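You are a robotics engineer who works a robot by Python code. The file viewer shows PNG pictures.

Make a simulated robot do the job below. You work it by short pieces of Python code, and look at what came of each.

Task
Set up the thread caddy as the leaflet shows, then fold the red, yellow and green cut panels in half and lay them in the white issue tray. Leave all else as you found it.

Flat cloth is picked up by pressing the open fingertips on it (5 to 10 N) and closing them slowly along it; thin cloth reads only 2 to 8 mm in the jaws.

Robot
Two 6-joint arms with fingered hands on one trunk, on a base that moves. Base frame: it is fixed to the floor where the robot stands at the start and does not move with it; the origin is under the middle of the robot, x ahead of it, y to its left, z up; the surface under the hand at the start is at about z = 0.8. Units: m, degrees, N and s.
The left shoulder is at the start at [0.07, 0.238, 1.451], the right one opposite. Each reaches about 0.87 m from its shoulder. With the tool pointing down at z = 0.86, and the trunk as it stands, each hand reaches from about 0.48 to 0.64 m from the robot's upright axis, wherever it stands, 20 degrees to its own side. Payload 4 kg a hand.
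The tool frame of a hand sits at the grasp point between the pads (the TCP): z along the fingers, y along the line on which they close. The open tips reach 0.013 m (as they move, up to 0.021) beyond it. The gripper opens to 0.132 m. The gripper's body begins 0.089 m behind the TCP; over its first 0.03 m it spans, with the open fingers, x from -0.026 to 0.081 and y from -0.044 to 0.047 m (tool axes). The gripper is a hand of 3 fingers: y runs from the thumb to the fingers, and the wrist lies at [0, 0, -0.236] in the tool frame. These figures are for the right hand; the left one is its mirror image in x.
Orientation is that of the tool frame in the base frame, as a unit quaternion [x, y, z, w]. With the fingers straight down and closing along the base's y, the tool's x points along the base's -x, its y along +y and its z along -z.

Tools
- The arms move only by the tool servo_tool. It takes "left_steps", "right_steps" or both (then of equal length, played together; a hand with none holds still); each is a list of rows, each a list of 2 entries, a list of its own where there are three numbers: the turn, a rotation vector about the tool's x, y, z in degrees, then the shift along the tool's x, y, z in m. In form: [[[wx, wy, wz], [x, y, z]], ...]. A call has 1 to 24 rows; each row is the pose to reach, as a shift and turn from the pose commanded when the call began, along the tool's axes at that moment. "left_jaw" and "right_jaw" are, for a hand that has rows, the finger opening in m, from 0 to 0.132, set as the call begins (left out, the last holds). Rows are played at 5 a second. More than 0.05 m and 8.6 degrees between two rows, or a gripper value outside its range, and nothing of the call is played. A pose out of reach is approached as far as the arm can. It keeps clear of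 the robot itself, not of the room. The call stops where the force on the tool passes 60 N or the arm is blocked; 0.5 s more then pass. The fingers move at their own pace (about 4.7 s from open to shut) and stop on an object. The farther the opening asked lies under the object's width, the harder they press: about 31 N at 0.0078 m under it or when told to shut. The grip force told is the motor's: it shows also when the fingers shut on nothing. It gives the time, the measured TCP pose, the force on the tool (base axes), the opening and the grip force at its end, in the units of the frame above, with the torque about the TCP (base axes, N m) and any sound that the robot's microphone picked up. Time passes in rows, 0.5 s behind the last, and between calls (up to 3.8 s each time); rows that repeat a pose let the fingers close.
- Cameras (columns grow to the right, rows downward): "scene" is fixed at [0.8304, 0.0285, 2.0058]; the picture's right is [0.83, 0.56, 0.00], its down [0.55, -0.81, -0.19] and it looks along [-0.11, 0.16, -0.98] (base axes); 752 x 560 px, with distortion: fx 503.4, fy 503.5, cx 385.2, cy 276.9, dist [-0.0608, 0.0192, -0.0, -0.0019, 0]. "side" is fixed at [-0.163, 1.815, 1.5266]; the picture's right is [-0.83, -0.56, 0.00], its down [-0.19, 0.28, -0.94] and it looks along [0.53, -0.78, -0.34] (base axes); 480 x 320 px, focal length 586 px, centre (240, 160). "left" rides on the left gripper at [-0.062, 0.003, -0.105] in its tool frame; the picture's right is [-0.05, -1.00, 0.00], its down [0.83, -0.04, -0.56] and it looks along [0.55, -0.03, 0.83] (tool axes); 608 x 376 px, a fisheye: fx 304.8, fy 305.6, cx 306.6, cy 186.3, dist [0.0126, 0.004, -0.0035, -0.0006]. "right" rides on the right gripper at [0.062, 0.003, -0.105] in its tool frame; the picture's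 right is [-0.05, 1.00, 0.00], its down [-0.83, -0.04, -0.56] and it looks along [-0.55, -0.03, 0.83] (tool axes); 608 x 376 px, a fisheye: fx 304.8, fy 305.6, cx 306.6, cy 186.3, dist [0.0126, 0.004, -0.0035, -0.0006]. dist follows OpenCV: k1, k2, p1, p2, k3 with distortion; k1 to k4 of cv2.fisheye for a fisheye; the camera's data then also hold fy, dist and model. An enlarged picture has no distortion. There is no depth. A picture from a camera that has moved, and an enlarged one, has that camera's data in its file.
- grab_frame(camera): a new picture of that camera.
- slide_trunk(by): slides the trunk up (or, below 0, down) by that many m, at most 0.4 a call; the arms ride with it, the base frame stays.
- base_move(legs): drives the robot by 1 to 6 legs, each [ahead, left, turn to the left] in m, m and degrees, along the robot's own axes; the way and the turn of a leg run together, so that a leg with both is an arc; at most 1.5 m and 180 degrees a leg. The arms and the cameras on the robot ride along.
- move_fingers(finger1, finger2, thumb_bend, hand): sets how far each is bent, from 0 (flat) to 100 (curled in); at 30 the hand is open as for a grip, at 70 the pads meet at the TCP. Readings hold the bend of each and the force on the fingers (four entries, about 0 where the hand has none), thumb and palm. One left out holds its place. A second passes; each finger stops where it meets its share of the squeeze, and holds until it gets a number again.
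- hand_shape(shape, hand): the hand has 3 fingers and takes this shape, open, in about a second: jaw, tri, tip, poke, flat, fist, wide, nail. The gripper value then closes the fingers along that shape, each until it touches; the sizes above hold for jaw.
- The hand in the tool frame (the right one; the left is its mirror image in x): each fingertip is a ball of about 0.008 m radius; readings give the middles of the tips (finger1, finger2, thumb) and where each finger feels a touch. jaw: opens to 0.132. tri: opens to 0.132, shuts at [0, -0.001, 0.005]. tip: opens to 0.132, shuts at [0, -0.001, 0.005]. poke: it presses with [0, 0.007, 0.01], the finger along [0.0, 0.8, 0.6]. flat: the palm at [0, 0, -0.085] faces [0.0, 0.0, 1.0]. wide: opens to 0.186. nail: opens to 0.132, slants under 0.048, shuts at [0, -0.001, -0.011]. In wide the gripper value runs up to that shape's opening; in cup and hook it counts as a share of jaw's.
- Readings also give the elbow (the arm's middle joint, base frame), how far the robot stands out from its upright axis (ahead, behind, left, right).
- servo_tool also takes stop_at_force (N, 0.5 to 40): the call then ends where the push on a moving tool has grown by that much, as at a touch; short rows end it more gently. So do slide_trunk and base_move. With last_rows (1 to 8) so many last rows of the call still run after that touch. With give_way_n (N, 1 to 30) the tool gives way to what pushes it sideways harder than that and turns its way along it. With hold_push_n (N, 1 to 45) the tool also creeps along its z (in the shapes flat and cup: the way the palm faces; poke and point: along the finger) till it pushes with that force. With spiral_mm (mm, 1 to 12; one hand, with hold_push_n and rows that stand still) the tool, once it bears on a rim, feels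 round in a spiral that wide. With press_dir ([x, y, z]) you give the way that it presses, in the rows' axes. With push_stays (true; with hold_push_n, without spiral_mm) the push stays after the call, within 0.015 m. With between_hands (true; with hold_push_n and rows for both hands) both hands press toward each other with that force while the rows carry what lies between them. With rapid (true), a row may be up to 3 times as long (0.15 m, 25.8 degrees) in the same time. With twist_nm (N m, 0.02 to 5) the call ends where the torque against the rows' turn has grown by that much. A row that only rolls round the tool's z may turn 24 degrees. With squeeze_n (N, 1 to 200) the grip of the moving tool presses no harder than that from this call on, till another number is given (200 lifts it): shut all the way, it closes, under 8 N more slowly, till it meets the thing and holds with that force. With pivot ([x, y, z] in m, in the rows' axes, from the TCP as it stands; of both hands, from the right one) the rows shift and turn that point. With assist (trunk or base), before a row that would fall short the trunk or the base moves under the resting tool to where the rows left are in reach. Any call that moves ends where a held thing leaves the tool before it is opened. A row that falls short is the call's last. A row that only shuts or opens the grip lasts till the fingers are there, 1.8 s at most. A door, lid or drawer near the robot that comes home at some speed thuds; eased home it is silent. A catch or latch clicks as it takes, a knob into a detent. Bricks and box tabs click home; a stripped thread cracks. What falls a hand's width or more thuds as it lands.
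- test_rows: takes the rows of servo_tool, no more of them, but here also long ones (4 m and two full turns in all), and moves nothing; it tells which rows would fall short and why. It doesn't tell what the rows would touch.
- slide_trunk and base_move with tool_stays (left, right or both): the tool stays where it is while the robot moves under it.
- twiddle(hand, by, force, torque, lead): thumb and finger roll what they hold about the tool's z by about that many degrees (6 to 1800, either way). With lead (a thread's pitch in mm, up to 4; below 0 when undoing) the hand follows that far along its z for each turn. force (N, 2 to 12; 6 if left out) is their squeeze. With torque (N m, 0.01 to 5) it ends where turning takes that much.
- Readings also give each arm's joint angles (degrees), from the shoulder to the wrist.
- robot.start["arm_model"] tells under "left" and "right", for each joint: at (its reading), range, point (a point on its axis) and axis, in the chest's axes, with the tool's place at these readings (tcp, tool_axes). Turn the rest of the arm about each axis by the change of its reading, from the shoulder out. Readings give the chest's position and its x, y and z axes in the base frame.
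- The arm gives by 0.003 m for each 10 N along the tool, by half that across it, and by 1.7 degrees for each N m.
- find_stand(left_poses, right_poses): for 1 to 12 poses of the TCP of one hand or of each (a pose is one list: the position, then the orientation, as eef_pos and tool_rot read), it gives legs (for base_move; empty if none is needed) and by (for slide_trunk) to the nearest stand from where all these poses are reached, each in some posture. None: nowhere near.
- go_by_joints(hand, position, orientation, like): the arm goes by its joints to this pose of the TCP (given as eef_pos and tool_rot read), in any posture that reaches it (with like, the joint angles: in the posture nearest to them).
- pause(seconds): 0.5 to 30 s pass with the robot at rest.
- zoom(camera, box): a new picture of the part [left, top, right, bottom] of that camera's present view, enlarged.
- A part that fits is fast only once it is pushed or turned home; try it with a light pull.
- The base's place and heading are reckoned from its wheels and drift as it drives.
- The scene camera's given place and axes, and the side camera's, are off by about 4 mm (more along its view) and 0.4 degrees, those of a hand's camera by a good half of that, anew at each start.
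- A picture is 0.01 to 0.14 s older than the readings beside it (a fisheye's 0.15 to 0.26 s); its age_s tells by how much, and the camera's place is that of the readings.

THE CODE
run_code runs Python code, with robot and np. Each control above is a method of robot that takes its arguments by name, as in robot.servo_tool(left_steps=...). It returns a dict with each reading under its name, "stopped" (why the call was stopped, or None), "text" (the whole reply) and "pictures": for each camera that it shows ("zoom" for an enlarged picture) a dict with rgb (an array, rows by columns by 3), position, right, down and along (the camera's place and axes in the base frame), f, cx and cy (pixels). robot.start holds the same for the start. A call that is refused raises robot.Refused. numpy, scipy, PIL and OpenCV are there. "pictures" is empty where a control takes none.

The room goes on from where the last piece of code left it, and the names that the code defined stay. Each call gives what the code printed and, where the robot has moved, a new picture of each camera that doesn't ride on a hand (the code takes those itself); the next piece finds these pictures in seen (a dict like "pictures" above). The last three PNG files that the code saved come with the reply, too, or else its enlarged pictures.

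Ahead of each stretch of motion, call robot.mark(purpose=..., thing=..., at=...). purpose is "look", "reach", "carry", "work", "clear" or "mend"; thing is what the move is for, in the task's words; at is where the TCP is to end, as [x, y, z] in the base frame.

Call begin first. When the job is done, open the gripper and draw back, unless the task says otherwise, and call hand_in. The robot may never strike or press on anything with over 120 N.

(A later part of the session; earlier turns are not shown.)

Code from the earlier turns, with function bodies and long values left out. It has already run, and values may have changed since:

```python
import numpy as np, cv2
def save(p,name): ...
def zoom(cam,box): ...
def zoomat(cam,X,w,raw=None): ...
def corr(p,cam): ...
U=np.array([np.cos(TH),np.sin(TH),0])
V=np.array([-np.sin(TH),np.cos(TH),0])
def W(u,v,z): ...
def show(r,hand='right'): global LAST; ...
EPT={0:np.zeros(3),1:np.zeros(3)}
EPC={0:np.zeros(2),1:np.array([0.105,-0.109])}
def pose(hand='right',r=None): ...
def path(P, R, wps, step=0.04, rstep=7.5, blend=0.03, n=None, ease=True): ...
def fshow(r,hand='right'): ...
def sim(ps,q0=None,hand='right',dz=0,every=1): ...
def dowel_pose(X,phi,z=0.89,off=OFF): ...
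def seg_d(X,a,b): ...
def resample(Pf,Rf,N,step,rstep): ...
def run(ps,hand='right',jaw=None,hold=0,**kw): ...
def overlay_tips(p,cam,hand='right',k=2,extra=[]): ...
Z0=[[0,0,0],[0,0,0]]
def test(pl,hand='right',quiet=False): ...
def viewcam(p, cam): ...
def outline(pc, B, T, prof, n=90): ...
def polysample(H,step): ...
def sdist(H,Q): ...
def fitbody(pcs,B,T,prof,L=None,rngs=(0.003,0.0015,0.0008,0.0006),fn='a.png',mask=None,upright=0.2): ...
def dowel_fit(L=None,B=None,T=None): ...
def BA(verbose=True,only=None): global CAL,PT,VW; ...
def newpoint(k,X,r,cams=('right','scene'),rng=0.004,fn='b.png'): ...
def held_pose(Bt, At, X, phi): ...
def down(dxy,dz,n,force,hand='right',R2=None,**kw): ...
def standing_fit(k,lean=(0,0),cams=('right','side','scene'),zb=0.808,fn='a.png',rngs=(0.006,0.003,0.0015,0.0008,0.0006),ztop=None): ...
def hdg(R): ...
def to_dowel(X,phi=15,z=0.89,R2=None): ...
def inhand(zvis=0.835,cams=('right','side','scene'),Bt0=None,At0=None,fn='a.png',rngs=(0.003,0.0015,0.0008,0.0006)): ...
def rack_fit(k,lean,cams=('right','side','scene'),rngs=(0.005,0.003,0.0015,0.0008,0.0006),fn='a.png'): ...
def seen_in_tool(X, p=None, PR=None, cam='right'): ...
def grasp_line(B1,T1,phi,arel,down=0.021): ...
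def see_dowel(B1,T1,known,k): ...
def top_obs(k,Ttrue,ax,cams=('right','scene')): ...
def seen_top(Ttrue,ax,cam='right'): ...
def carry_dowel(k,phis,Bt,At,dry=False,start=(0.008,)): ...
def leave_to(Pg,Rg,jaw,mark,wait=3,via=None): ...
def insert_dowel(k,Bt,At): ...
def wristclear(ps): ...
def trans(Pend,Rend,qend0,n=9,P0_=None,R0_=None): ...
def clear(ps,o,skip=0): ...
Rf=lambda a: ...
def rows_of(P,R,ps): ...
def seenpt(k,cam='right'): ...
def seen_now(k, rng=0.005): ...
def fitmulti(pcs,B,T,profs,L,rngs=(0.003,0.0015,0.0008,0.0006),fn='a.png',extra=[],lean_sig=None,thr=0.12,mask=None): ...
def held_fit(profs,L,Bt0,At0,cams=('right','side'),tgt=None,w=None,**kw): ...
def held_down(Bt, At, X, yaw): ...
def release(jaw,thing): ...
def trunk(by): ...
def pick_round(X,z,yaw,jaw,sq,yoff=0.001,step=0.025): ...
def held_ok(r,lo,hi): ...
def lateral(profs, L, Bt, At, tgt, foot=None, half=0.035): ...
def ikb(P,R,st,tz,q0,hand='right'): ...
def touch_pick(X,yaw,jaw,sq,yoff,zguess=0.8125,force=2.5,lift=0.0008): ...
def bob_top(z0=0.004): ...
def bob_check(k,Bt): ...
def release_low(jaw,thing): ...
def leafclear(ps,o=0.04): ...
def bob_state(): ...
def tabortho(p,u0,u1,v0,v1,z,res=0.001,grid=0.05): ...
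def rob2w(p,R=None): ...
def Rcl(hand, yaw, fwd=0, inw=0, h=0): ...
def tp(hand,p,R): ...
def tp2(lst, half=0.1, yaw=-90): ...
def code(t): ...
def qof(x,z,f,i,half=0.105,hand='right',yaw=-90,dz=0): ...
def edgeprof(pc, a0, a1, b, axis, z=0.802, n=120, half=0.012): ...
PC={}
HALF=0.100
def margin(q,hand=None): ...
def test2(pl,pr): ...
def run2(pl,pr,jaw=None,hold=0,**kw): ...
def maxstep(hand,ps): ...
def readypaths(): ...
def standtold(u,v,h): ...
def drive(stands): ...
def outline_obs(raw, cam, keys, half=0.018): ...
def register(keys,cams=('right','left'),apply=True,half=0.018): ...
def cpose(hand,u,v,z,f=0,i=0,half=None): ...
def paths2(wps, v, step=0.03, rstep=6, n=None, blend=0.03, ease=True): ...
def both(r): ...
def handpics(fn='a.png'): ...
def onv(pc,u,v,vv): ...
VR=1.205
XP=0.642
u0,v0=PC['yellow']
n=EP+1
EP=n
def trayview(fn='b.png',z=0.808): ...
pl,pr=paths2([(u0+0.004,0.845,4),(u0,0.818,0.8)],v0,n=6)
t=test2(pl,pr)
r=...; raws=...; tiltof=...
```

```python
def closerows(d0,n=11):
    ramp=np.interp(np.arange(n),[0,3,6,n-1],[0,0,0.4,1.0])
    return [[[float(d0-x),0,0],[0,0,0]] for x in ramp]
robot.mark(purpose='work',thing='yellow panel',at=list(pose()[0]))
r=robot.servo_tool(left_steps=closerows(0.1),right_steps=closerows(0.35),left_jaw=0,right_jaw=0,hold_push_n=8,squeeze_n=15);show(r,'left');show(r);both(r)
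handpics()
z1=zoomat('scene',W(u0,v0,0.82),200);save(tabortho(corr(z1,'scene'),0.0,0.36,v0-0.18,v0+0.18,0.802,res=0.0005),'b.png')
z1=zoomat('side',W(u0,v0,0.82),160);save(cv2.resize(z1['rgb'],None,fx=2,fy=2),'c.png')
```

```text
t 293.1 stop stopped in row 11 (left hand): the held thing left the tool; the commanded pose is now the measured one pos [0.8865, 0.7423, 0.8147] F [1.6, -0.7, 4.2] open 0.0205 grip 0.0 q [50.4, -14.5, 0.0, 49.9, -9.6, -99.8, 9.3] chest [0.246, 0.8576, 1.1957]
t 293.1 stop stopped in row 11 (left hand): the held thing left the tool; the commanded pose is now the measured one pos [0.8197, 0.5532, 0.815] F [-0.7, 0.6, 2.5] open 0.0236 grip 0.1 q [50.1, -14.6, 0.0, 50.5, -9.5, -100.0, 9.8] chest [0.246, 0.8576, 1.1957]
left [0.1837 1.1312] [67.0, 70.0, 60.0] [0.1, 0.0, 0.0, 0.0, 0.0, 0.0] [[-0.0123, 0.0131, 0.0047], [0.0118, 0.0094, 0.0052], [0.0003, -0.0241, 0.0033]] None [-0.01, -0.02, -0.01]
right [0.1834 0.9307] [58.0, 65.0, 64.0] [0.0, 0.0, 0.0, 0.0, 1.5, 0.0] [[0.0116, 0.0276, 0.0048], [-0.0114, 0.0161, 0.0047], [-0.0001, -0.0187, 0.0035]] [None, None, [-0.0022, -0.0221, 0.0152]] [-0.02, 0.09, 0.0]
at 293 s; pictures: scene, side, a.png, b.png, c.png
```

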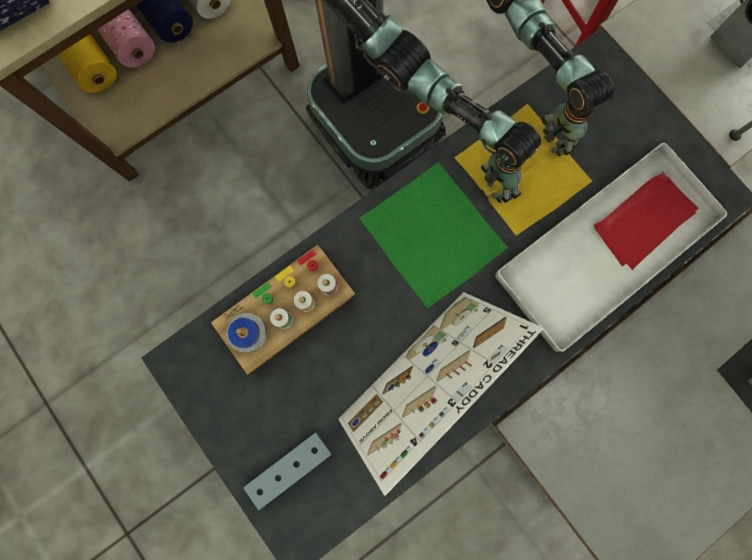

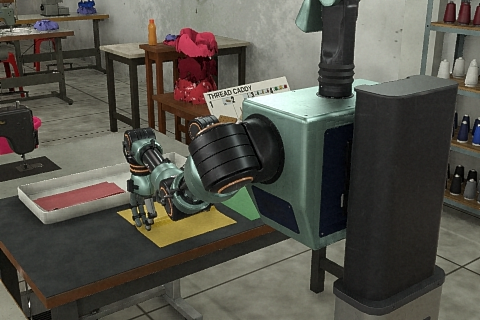

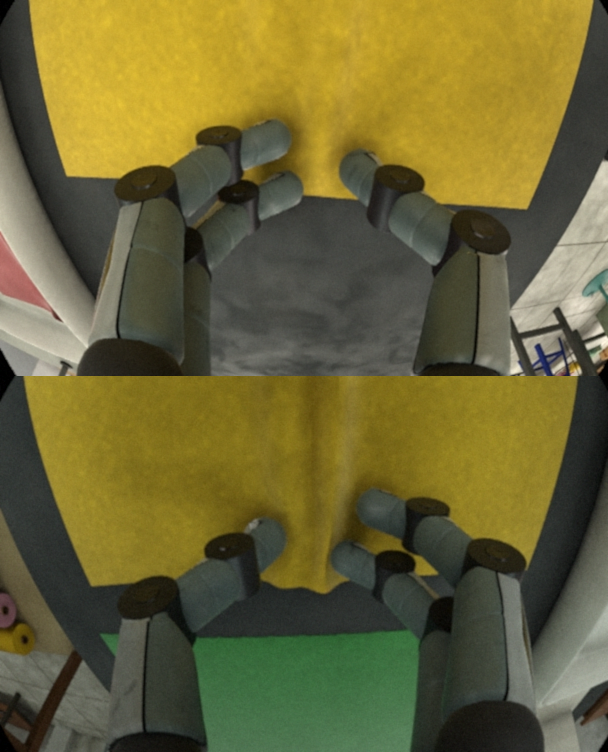

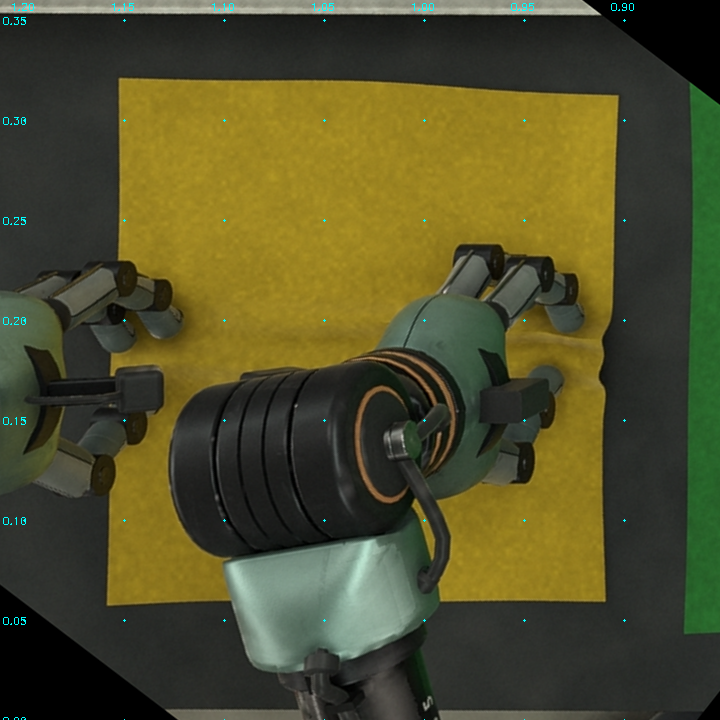

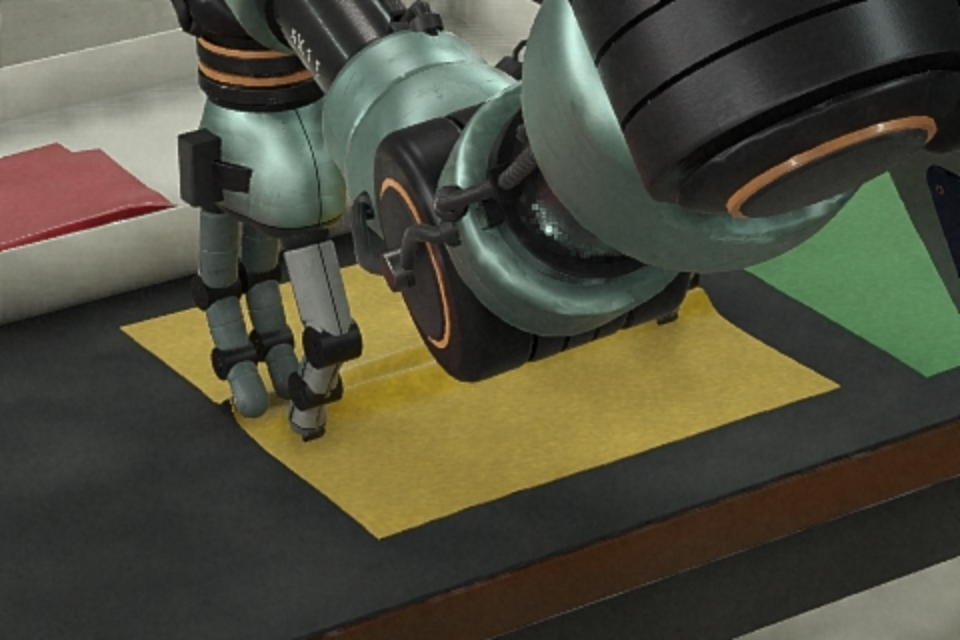

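```python
a=zoom('left',[200,90,420,240]);b=zoom('right',[200,90,420,240]);save(np.vstack([a['rgb'],b['rgb']]),'a.png')
z1=zoomat('side',W(u0,v0+0.1,0.81),50);save(cv2.resize(z1['rgb'],None,fx=2,fy=2),'c.png')
print(tiltof('left'),tiltof('right'))
z1=zoomat('scene',W(u0,v0+0.1,0.81),70);save(z1['rgb'],'b.png')
```

```text
[ 1.24 -0.05] [1.21 0.11]
at 293 s; pictures: a.png, c.png, b.png
```

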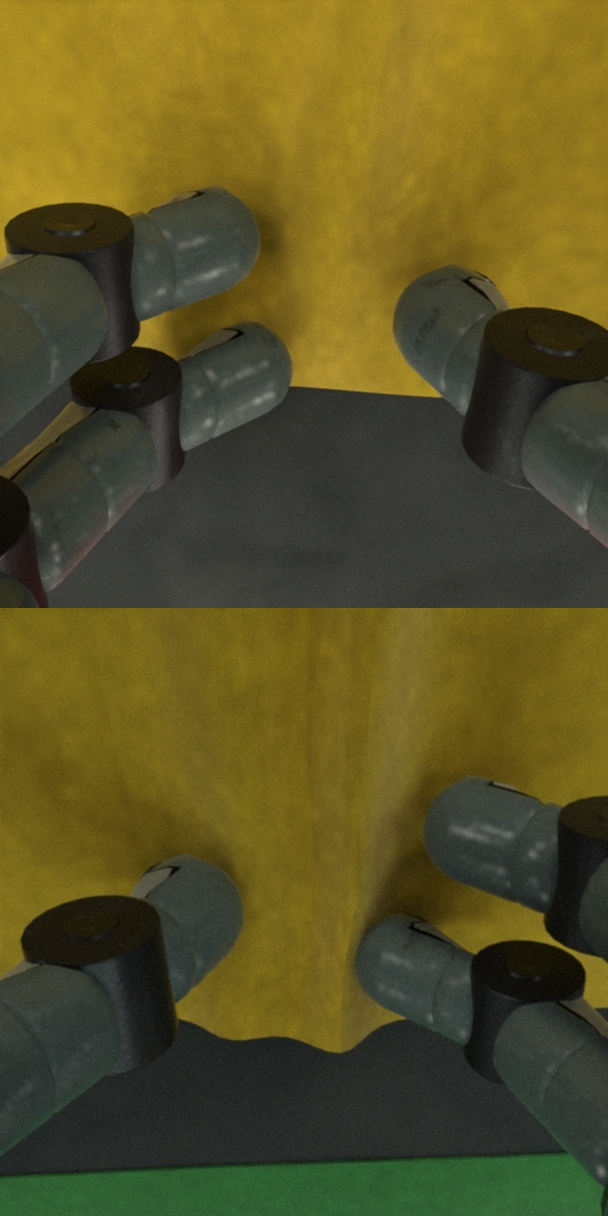

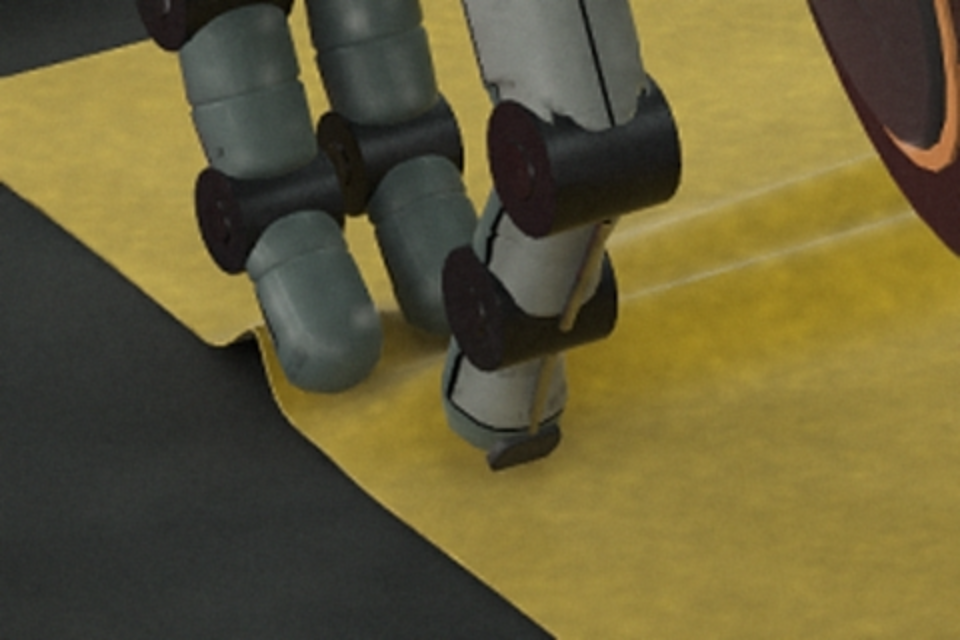

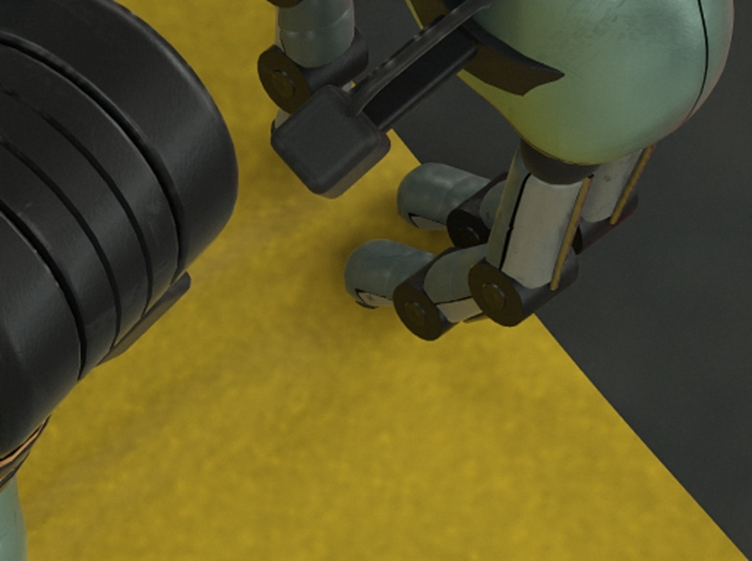

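```python
Pn,Rn=cpose('left',0.1895,v0,0.825,0.5)
robot.mark(purpose='mend',thing='yellow panel',at=list(Pn-[0,0,0.01]))
P,R=pose('left')
ps=[(P+[0,0,0.007],R),(Pn,Rn),(Pn,Rn),(Pn,Rn),(Pn,Rn),(Pn-[0,0,0.003],Rn),(Pn-[0,0,0.005],Rn)]
print(test(ps,'left'))
r=run(ps,'left',jaw=0.057);both(r)
def panelview(v0,fn='b.png'):
    z1=zoomat('scene',W(0.184,v0,0.82),200);pc=corr(z1,'scene');save(tabortho(pc,0.0,0.36,v0-0.18,v0+0.18,0.802,res=0.0005),fn)
    out=[]
    for b in(0.055,0.313):
        A_,B_=edgeprof(pc,v0-0.108,v0+0.108,b,'v',n=19,half=0.03);out.append((np.median(B_[-3:]),np.median(B_[:3])))
    print('near L,R',np.round(out[0],4),'far L,R',np.round(out[1],4),'mid L,R',np.round(np.mean(out,0),4))
panelview(v0);handpics()
z1=zoomat('side',W(u0,v0+0.1,0.81),50);save(cv2.resize(z1['rgb'],None,fx=2,fy=2),'c.png')
```

```text
every row is in reach
t 295.3 stop None pos [0.8916, 0.7408, 0.82] F [-1.6, -0.4, 3.9] open 0.057 grip 0.0 q [52.7, -14.1, 0.0, 46.8, -8.6, -99.4, 9.6] chest [0.2461, 0.8577, 1.1958]
left [0.189  1.1315] [54.0, 53.0, 53.0] [0.0, 0.0, 0.1, 0.1, 0.2, 0.0] [[-0.012, 0.0358, 0.0046], [0.0123, 0.0366, 0.004], [-0.0008, -0.0377, 0.0035]] None [0.01, -0.06, -0.03]
right [0.184  0.9313] [64.0, 67.0, 71.0] [0.1, 0.0, 0.0, 0.1, 0.1, 0.1] [[0.0117, 0.0187, 0.0027], [-0.0128, 0.0139, 0.0032], [0.0003, 0.0021, 0.0002]] None [-0.04, -0.05, 0.01]
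near L,R [0.0821 0.0805] far L,R [0.3269 0.3088] mid L,R [0.2045 0.1946]
at 295 s; pictures: scene, side, b.png, a.png, c.png
```

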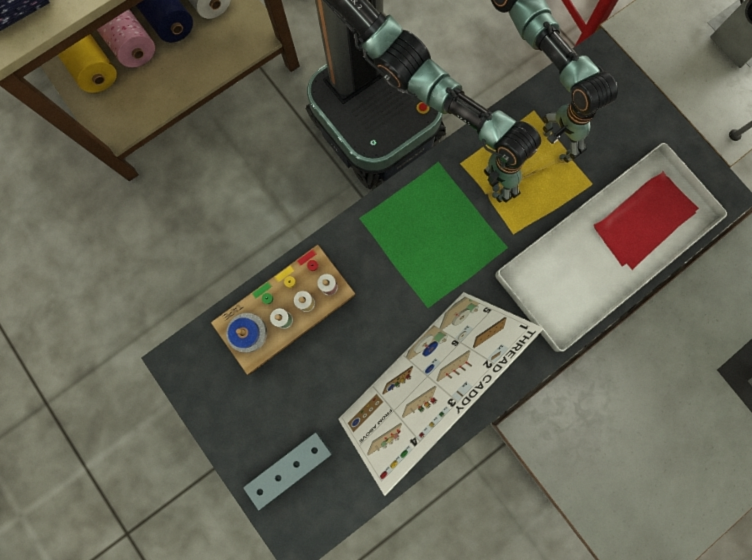

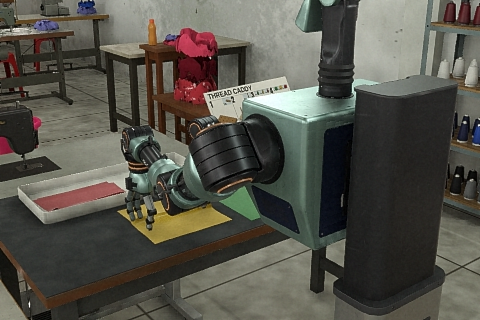

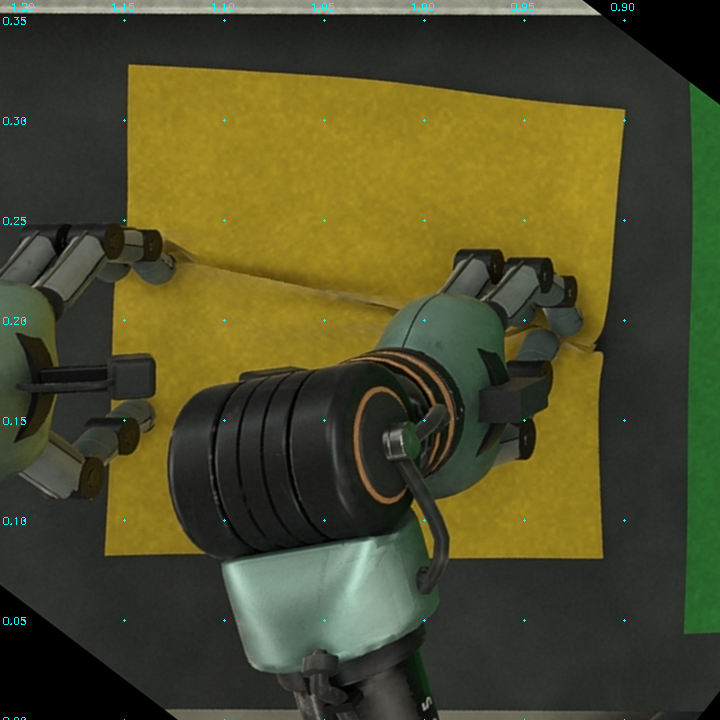

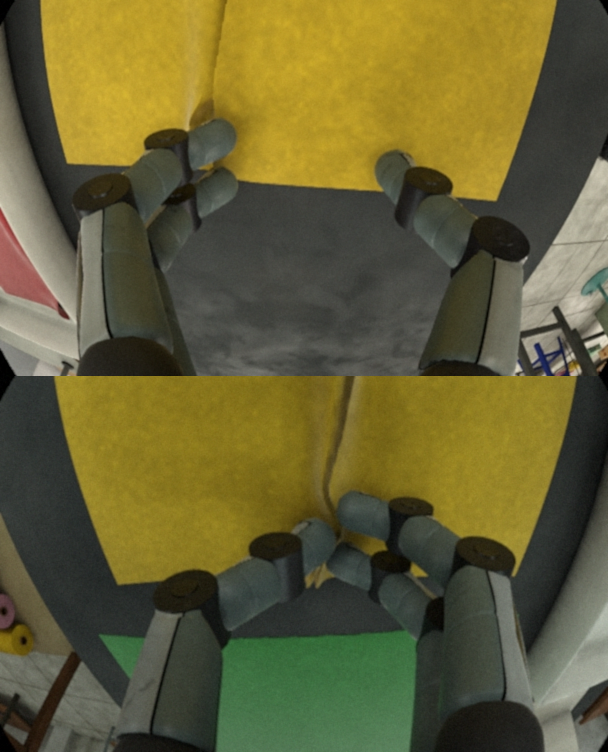

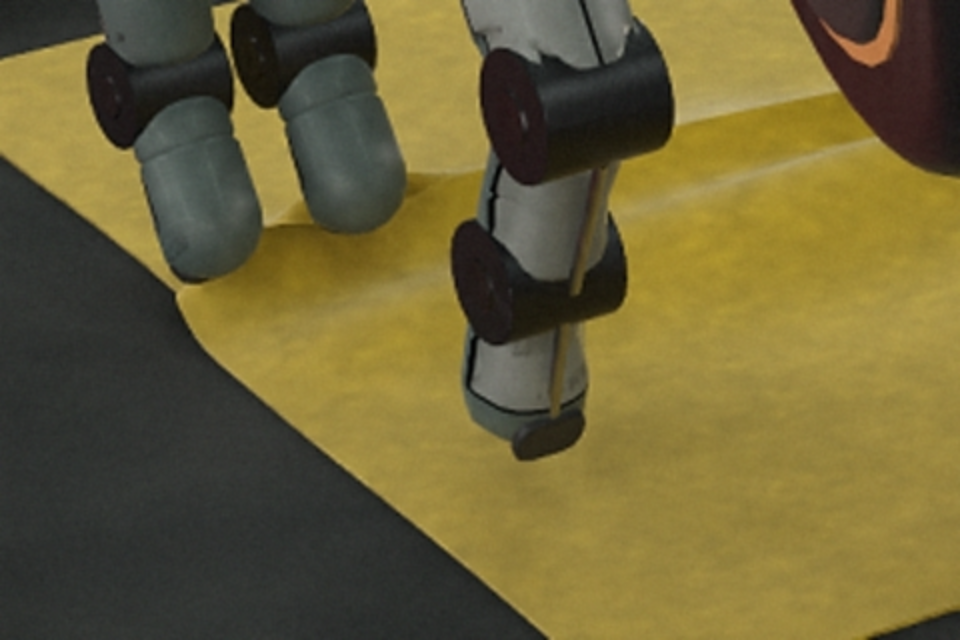

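```python
P,R=pose('left');Pn,Rn=cpose('left',0.224,v0,0.819,0.3)
robot.mark(purpose='mend',thing='yellow panel',at=list(Pn))
ps=path(P,R,[(P+[0,0,0.02],R),(Pn+[0,0,0.021],Rn),(Pn,Rn)],0.016,blend=0.01)
t=test(ps,'left');print(len(ps),t);sim(ps,hand='left',every=2)
if 'every row' in t:
    r=run(ps,'left');both(r)
    panelview(v0);handpics()
    z1=zoomat('side',W(u0+0.03,v0+0.1,0.81),50);save(cv2.resize(z1['rgb'],None,fx=2,fy=2),'c.png')
```

```text
6 left hand would fall short: row 5, 6 (row 5: the arm is stretched; short by 0.013 m and 0.0 degrees; the last pose is in reach with the trunk moved by -0.05 m; with assist the robot looks for a place from which the rows are in reach)
0 [0.892 0.741 0.827] [ 54. -14.  45.  -8. -99.  10.] m 9 
2 [0.91  0.735 0.84 ] [ 62. -13.  34.  -6. -95.  11.] m 10 
4 [0.925 0.73  0.824] [ 76. -12.   4.  -3. -79.  12.] m 2 MISS 0.007
5 [0.925 0.73  0.819] [ 76. -12.   2.  -3. -78.  12.] m 0 MISS 0.008
at 295 s; pictures: scene, side
```

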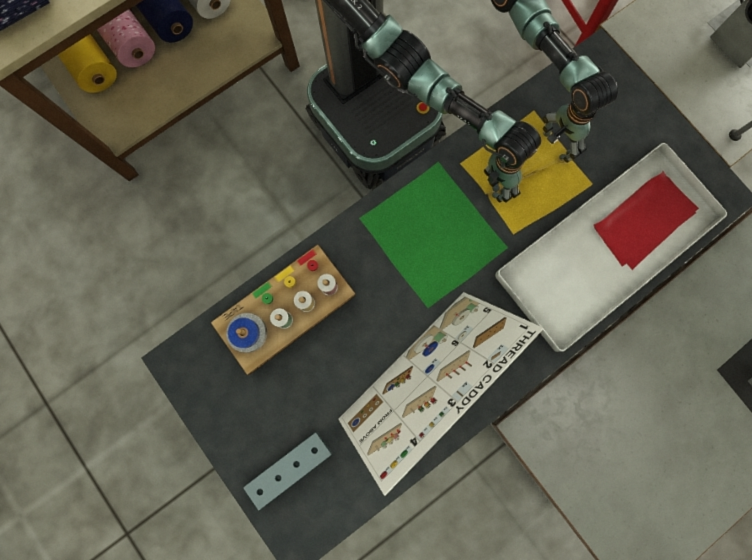

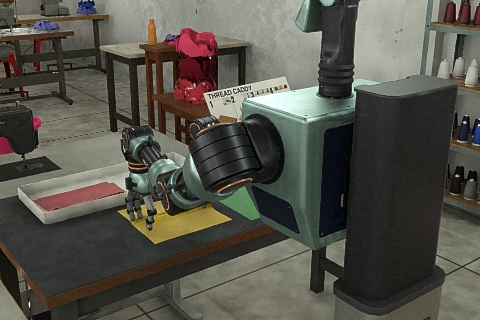

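```python
P,R=pose('left');Pn,Rn=cpose('left',0.201,v0,0.819,0.3)
robot.mark(purpose='mend',thing='yellow panel',at=list(Pn))
Pm=P*0.5+Pn*0.5;Pm[2]=0.841
ps=[(P+[0,0,0.014],R),(P+[0,0,0.021],R),(Pm,Rn),(Pn+[0,0,0.022],Rn),(Pn+[0,0,0.021],Rn),(Pn+[0,0,0.019],Rn),(Pn+[0,0,0.014],Rn),(Pn+[0,0,0.005],Rn),(Pn,Rn)]
t=test(ps,'left');print(len(ps),t);sim(ps,hand='left',every=4)
if 'every row' in t:
    r=run(ps,'left',jaw=0.094);both(r)
    panelview(v0);handpics()
    z1=zoomat('side',W(u0+0.03,v0+0.1,0.81),60);save(cv2.resize(z1['rgb'],None,fx=2,fy=2),'c.png')
```

```text
9 every row is in reach
0 [0.892 0.741 0.834] [  54.  -14.   46.   -8. -101.   10.] m 9 
4 [0.903 0.737 0.84 ] [ 59. -13.  39.  -7. -98.  10.] m 10 
8 [0.903 0.737 0.819] [ 59. -13.  35.  -7. -94.  11.] m 10 
t 297.5 stop None pos [0.9025, 0.7377, 0.8159] F [0.1, -0.2, 0.1] open 0.0958 grip 0.1 q [57.6, -13.4, 0.0, 37.1, -7.4, -95.5, 10.3] chest [0.2468, 0.8574, 1.1958]
left [0.2003 1.1322] [41.0, 41.0, 41.0] [0.1, 0.0, 0.1, 0.1, 0.0, 0.0] [[-0.0119, 0.056, 0.0045], [0.0121, 0.0555, 0.0055], [-0.0004, -0.0553, 0.0041]] None [0.03, 0.03, 0.0]
right [0.1841 0.9308] [66.0, 67.0, 71.0] [0.1, 0.1, 0.0, 0.1, 0.0, 0.0] [[0.0116, 0.0166, 0.0036], [-0.0128, 0.0139, 0.0032], [-0.0008, 0.0026, -0.0001]] None [-0.02, -0.03, 0.01]
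near L,R [0.0292 0.0809] far L,R [0.3287 0.3079] mid L,R [0.1789 0.1944]
at 298 s; pictures: scene, side, b.png, a.png, c.png
```

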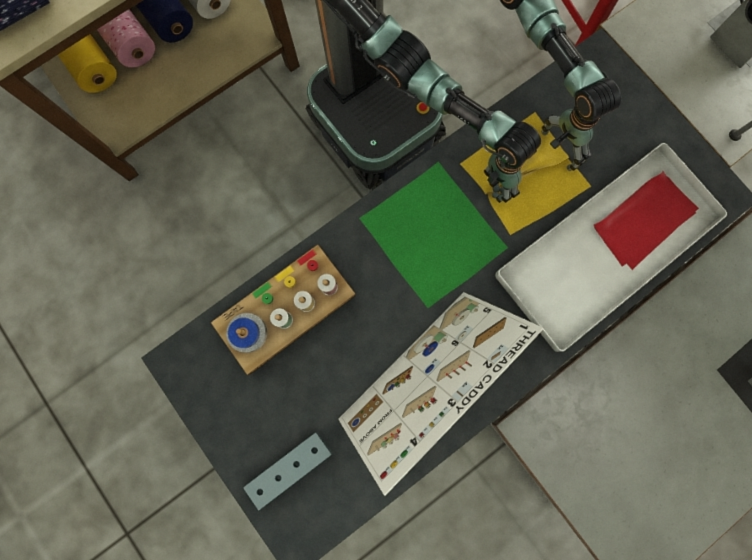

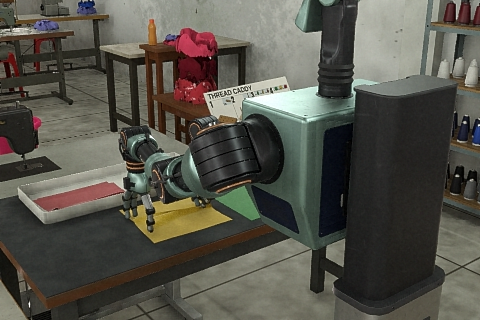

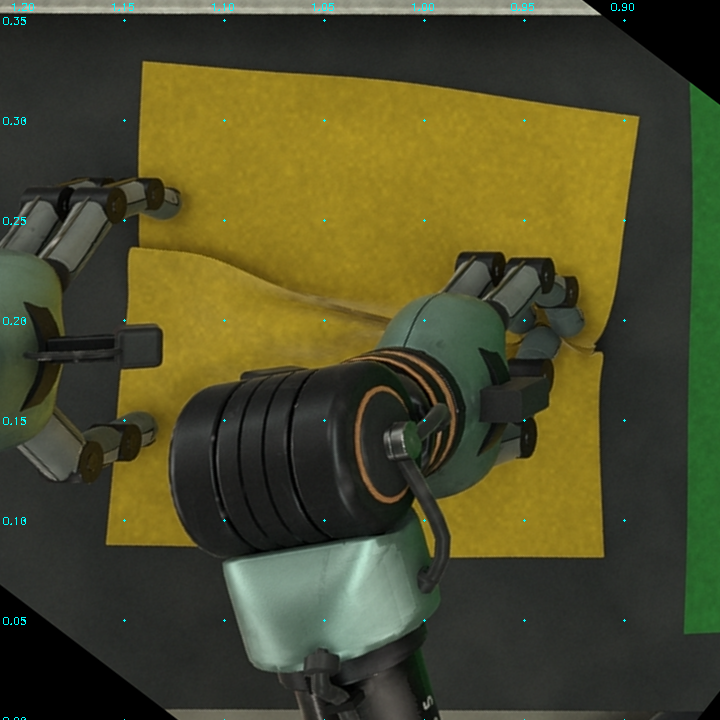

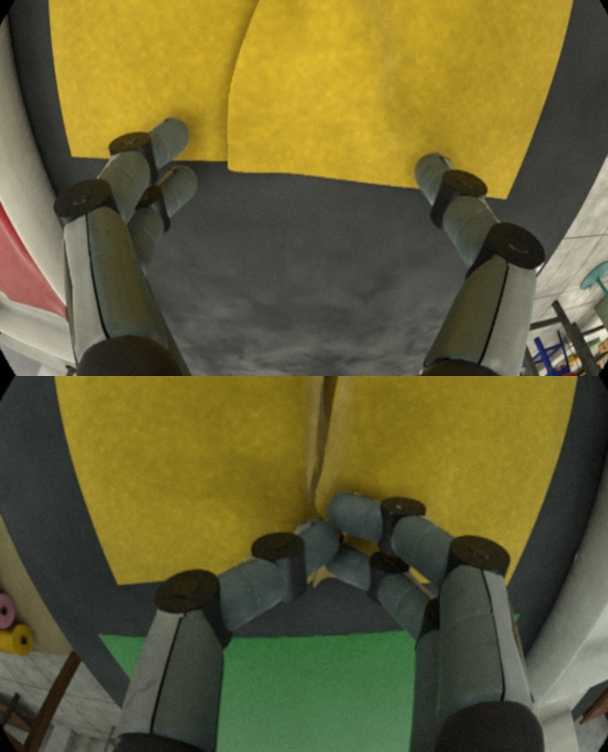

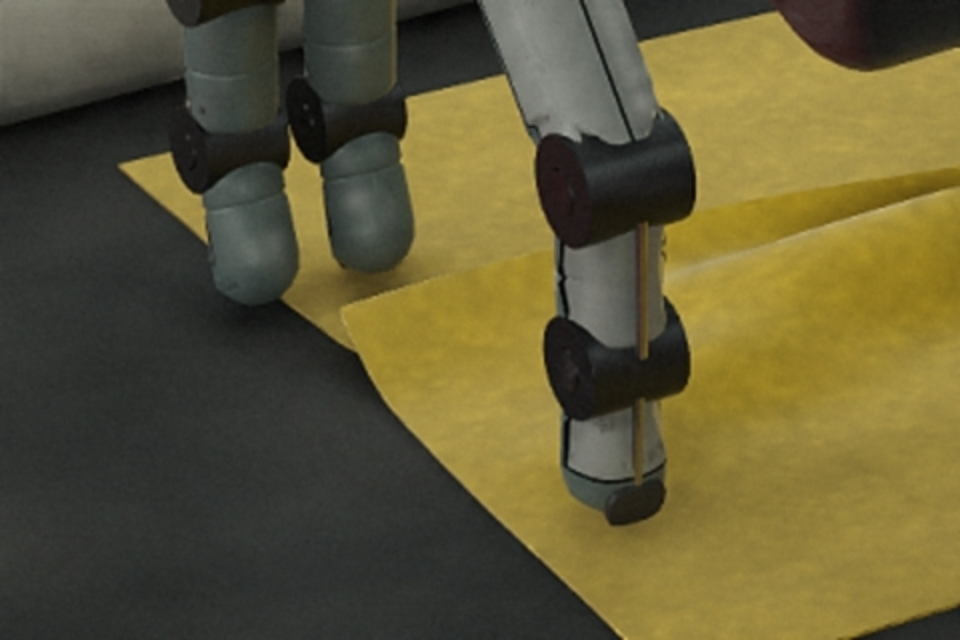

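```python
P,R=pose('left');robot.mark(purpose='mend',thing='yellow panel',at=list(P-0.019*U-0.005*V))
r=run([(P-0.005*V,R)]*4,'left',hold_push_n=5);both(r)
P,R=pose('left')
r=run([(P-0.019*U*min(1,(i+1)/6),R) for i in range(8)],'left',jaw=0.132,hold_push_n=5);both(r)
panelview(v0);handpics()
z1=zoomat('side',W(u0,v0+0.1,0.81),70);save(cv2.resize(z1['rgb'],None,fx=2,fy=2),'c.png')
```

```text
t 298.6 stop None pos [0.9029, 0.7335, 0.8144] F [0.0, 2.2, 4.4] open 0.095 grip 0.0 q [58.1, -13.8, 0.0, 35.8, -7.6, -94.1, 11.0] chest [0.2461, 0.858, 1.1958]
   > left_mean force: [0.03, 2.02, 3.81]
   > right_mean force: [0.85, -0.4, 2.45]
left [0.202  1.1284] [42.0, 41.0, 41.0] [0.0, 0.0, 0.0, 0.0, 0.0, 0.1] [[-0.012, 0.0552, 0.0048], [0.0121, 0.0555, 0.0055], [-0.0004, -0.0553, 0.0041]] None [-0.04, -0.13, 0.1]
right [0.1837 0.9312] [66.0, 67.0, 71.0] [0.0, 0.1, 0.0, 0.0, 0.0, 0.0] [[0.0123, 0.0164, 0.0026], [-0.0128, 0.0139, 0.0032], [-0.0008, 0.0026, -0.0001]] None [-0.03, -0.01, 0.0]
t 300.6 stop None pos [0.8843, 0.7389, 0.8136] F [2.7, -1.5, 4.7] open 0.1319 grip 0.1 q [51.8, -14.7, 0.0, 47.2, -9.4, -99.7, 9.7] chest [0.2464, 0.8573, 1.1958]
   > left_mean force: [3.11, -1.7, 5.26]
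   > right_mean force: [0.13, -0.16, 3.3]
left [0.1827 1.1273] [30.0, 30.0, 29.0] [0.0, 0.1, 0.0, 0.0, 0.1, 0.0] [[-0.0121, 0.0737, 0.0045], [0.0125, 0.074, 0.0049], [-0.0004, -0.0744, 0.0043]] None [0.03, 0.05, -0.01]
right [0.184  0.9307] [66.0, 67.0, 70.0] [0.0, 0.0, 0.0, 0.0, 0.1, 0.0] [[0.0125, 0.015, 0.003], [-0.0128, 0.0139, 0.0032], [-0.0008, 0.0026, -0.0001]] None [-0.06, -0.03, 0.0]
near L,R [0.0816 0.0813] far L,R [0.3307 0.3069] mid L,R [0.2061 0.1941]
at 301 s; pictures: scene, side, b.png, a.png, c.png
```

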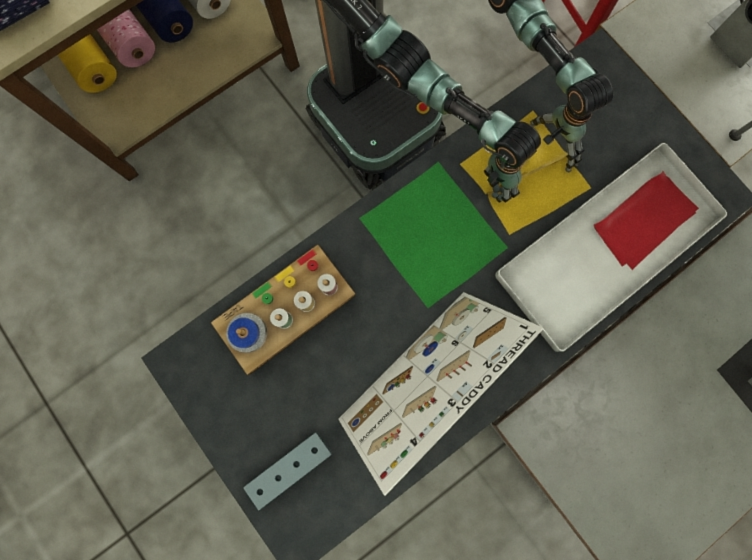

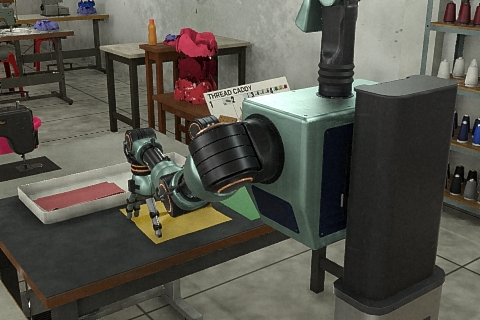

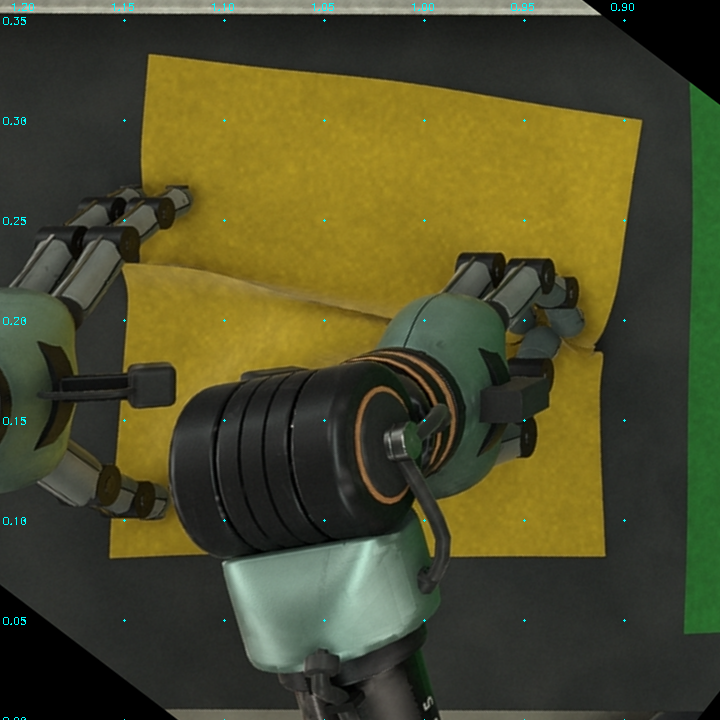

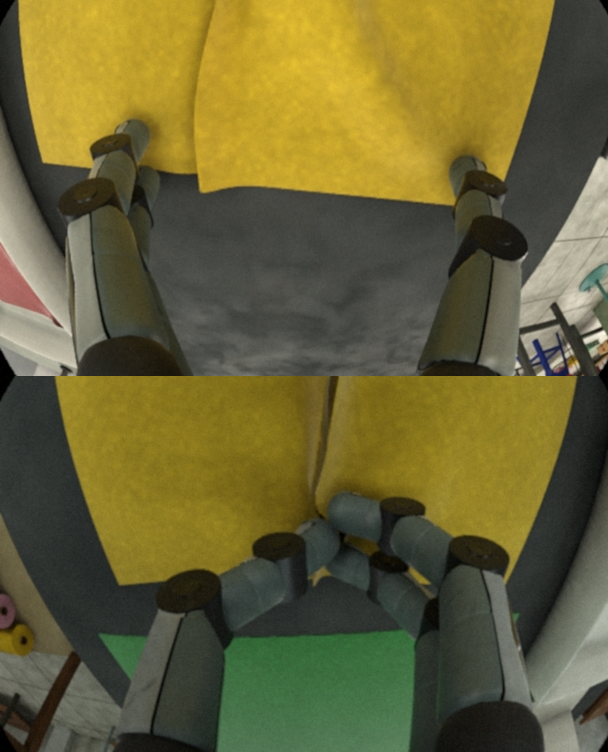

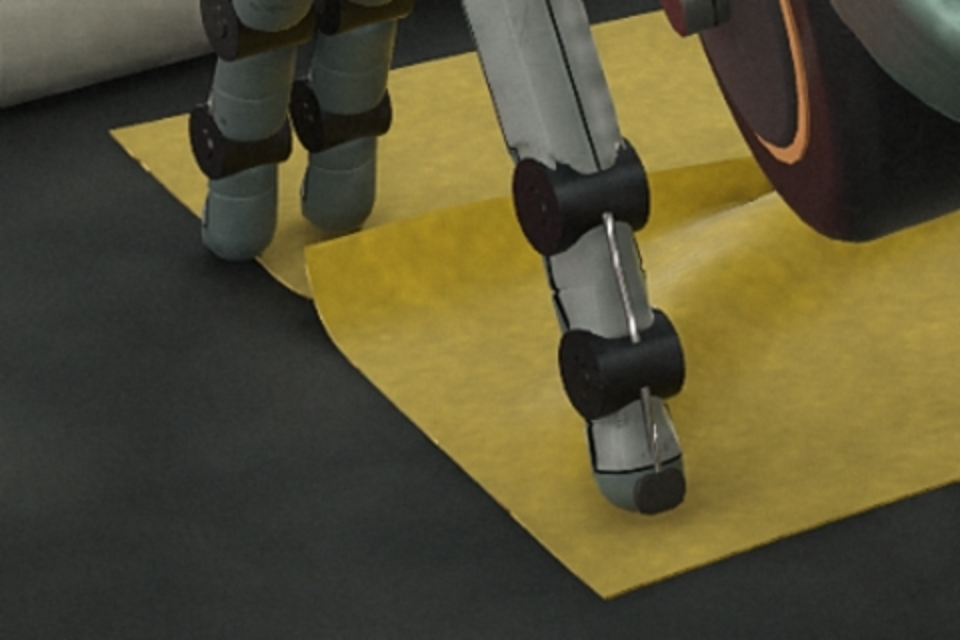

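```python
P,R=pose('left');Pn,Rn=cpose('left',0.205,1.121-HALF,0.817,0.6)
robot.mark(purpose='mend',thing='yellow panel',at=list(Pn))
ps=[]
for i in range(13):
    k=np.clip((i-0.5)/11,0,1);p_=P*(1-k)+Pn*k;p_[2]=0.822 if i<12 else 0.818;ps.append((p_,Rn))
t=test(ps,'left');print(len(ps),t);sim(ps,hand='left',every=6)
if 'every row' in t:
    r=run(ps,'left',jaw=0.06);both(r)
    panelview(v0);handpics()
    z1=zoomat('side',W(u0+0.02,v0+0.1,0.81),60);save(cv2.resize(z1['rgb'],None,fx=2,fy=2),'c.png')
```

```text
13 every row is in reach
0 [0.884 0.739 0.822] [  52.  -15.   48.   -9. -100.   10.] m 8 
6 [0.894 0.732 0.822] [ 56. -14.  41.  -8. -97.  11.] m 9 
12 [0.903 0.726 0.818] [ 61. -14.  31.  -7. -92.  12.] m 9 
t 304.2 stop None pos [0.902, 0.7259, 0.8149] F [-0.1, -0.1, 0.2] open 0.0597 grip 0.0 q [58.7, -14.3, 0.0, 34.7, -7.5, -93.4, 11.4] chest [0.2466, 0.8574, 1.1958]
left [0.2037 1.1209] [52.0, 52.0, 52.0] [0.0, 0.1, 0.0, 0.1, 0.0, 0.1] [[-0.0109, 0.0381, 0.0051], [0.0119, 0.0373, 0.0049], [0.0001, -0.0391, 0.004]] None [0.0, -0.01, -0.01]
right [0.1841 0.9307] [66.0, 67.0, 70.0] [0.0, 0.0, 0.1, 0.1, 0.0, 0.1] [[0.0125, 0.015, 0.003], [-0.0128, 0.0139, 0.0032], [-0.0008, 0.0026, -0.0001]] None [-0.05, -0.02, 0.0]
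near L,R [0.0817 0.0813] far L,R [0.3306 0.3069] mid L,R [0.2062 0.1941]
at 304 s; pictures: scene, side, b.png, a.png, c.png
```

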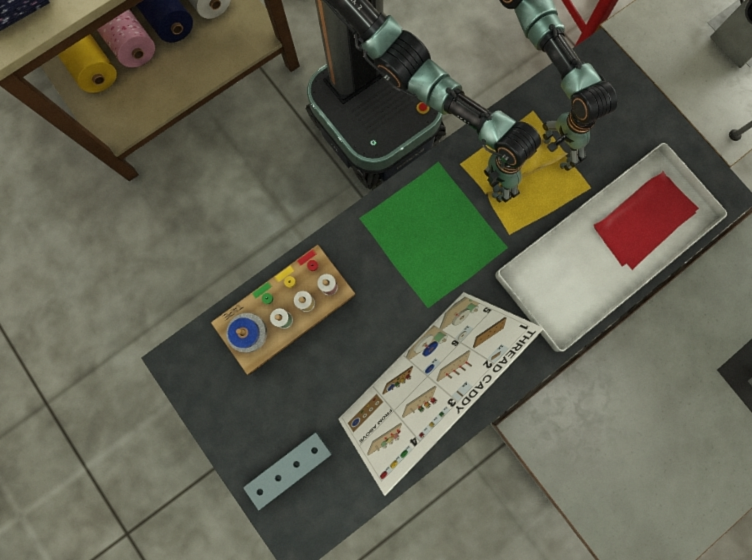

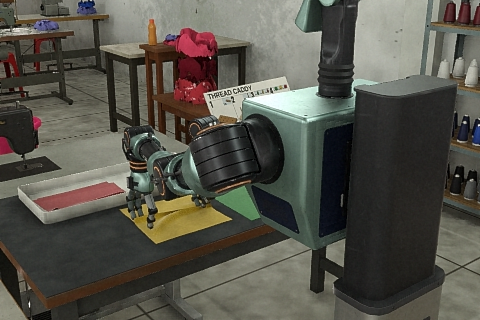

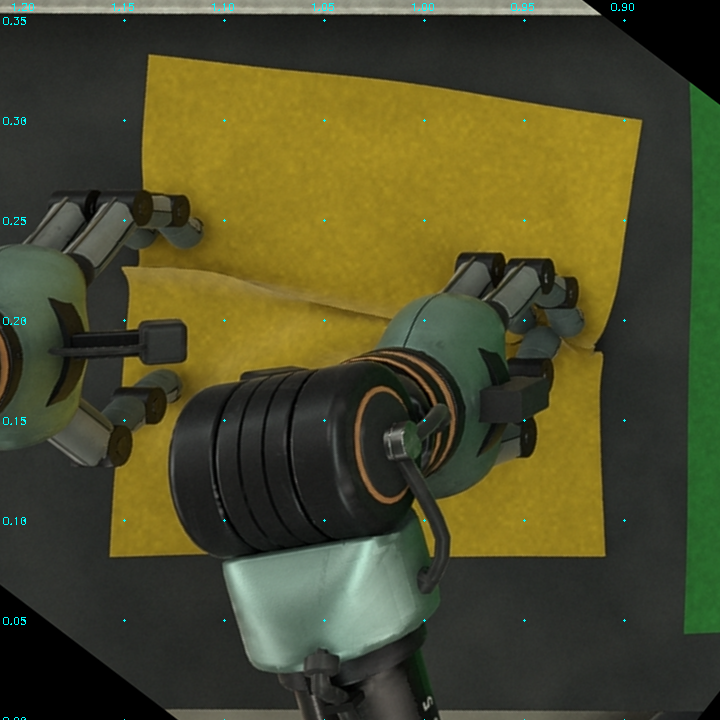

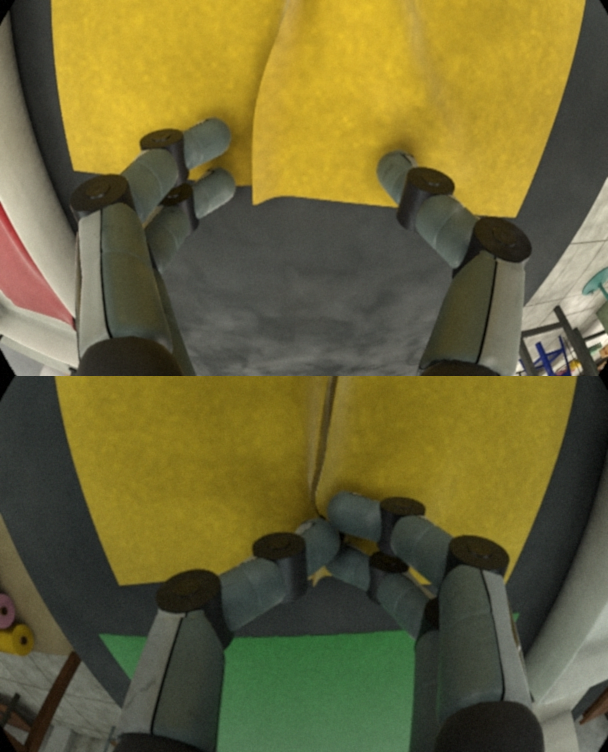

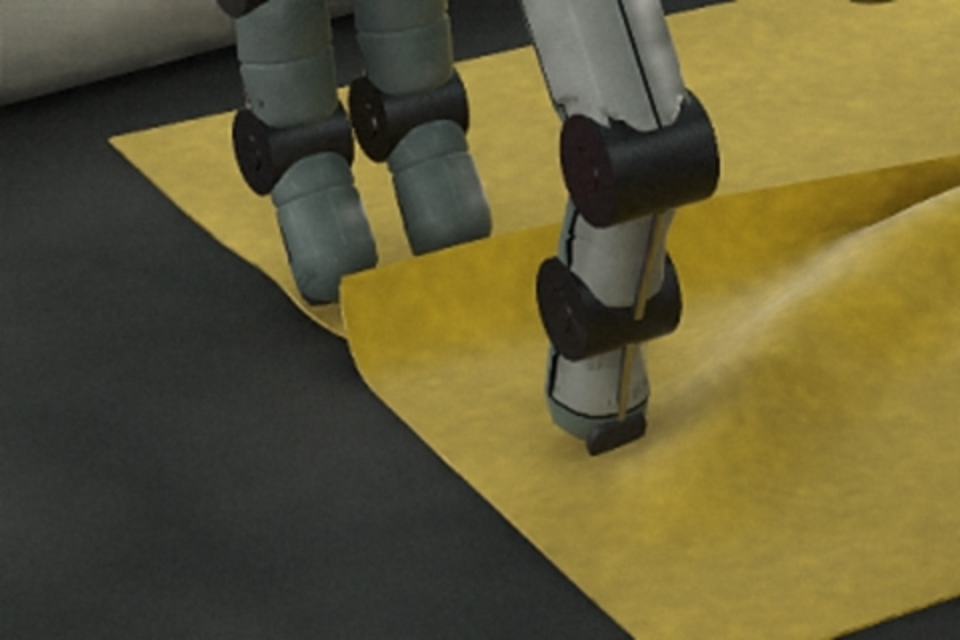

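```python
robot.mark(purpose='work',thing='yellow panel',at=list(pose('left')[0]))
r=robot.servo_tool(left_steps=[Z0]*4,hold_push_n=6);show(r,'left');fshow(r,'left');print(tiltof('left'))
r=robot.servo_tool(left_steps=[Z0]*12,left_jaw=0,hold_push_n=6,squeeze_n=200);show(r,'left');both(r)
panelview(v0)
a=zoom('left',[200,60,420,240]);b=zoom('right',[200,60,420,240]);save(np.vstack([a['rgb'],b['rgb']]),'a.png')
z1=zoomat('side',W(u0+0.02,v0+0.1,0.81),60);save(cv2.resize(z1['rgb'],None,fx=2,fy=2),'c.png')
```

```text
t 305.2 stop None pos [0.9023, 0.7257, 0.8149] F [0.0, 0.1, 6.0] open 0.0593 grip 0.0 q [59.2, -14.2, 0.0, 33.7, -7.4, -92.9, 11.4] chest [0.2458, 0.8576, 1.1959]
   > left_mean force: [0.02, 0.19, 4.96]
   > right_mean force: [0.47, -0.27, 2.99]
[52.0, 52.0, 52.0] [0.0, 0.0, 0.1, 0.0, 0.0, 0.0] [[-0.0109, 0.0381, 0.0051], [0.0119, 0.0373, 0.0049], [0.0001, -0.0391, 0.004]] None [0.06, 0.07, 0.0]
[0.57 0.01]
t 311.2 stop None pos [0.9027, 0.7253, 0.8161] F [-0.8, 0.4, 5.7] open 0.0 grip 30.9 q [59.0, -14.3, 0.0, 34.2, -7.4, -93.0, 11.5] chest [0.2457, 0.8578, 1.1958]
   > left_mean force: [-0.14, 0.23, 6.07]
   > right_mean force: [1.02, 0.58, 2.94]
left [0.2046 1.1206] [69.0, 70.0, 70.0] [0.1, 0.0, 0.1, 0.1, 0.1, 0.0] [[-0.0124, 0.0106, 0.0047], [0.0122, 0.0079, 0.0038], [-0.0002, -0.0034, 0.0019]] None [-0.01, 0.0, 0.04]
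right [0.1837 0.9313] [66.0, 67.0, 70.0] [0.0, 0.1, 0.0, 0.0, 0.1, 0.1] [[0.0122, 0.0162, 0.0023], [-0.0116, 0.0134, 0.0055], [-0.0008, 0.0026, -0.0001]] None [-0.04, 0.0, 0.0]
near L,R [0.0274 0.079 ] far L,R [0.3223 0.3063] mid L,R [0.1749 0.1926]
at 311 s; pictures: scene, side, b.png, a.png, c.png
```

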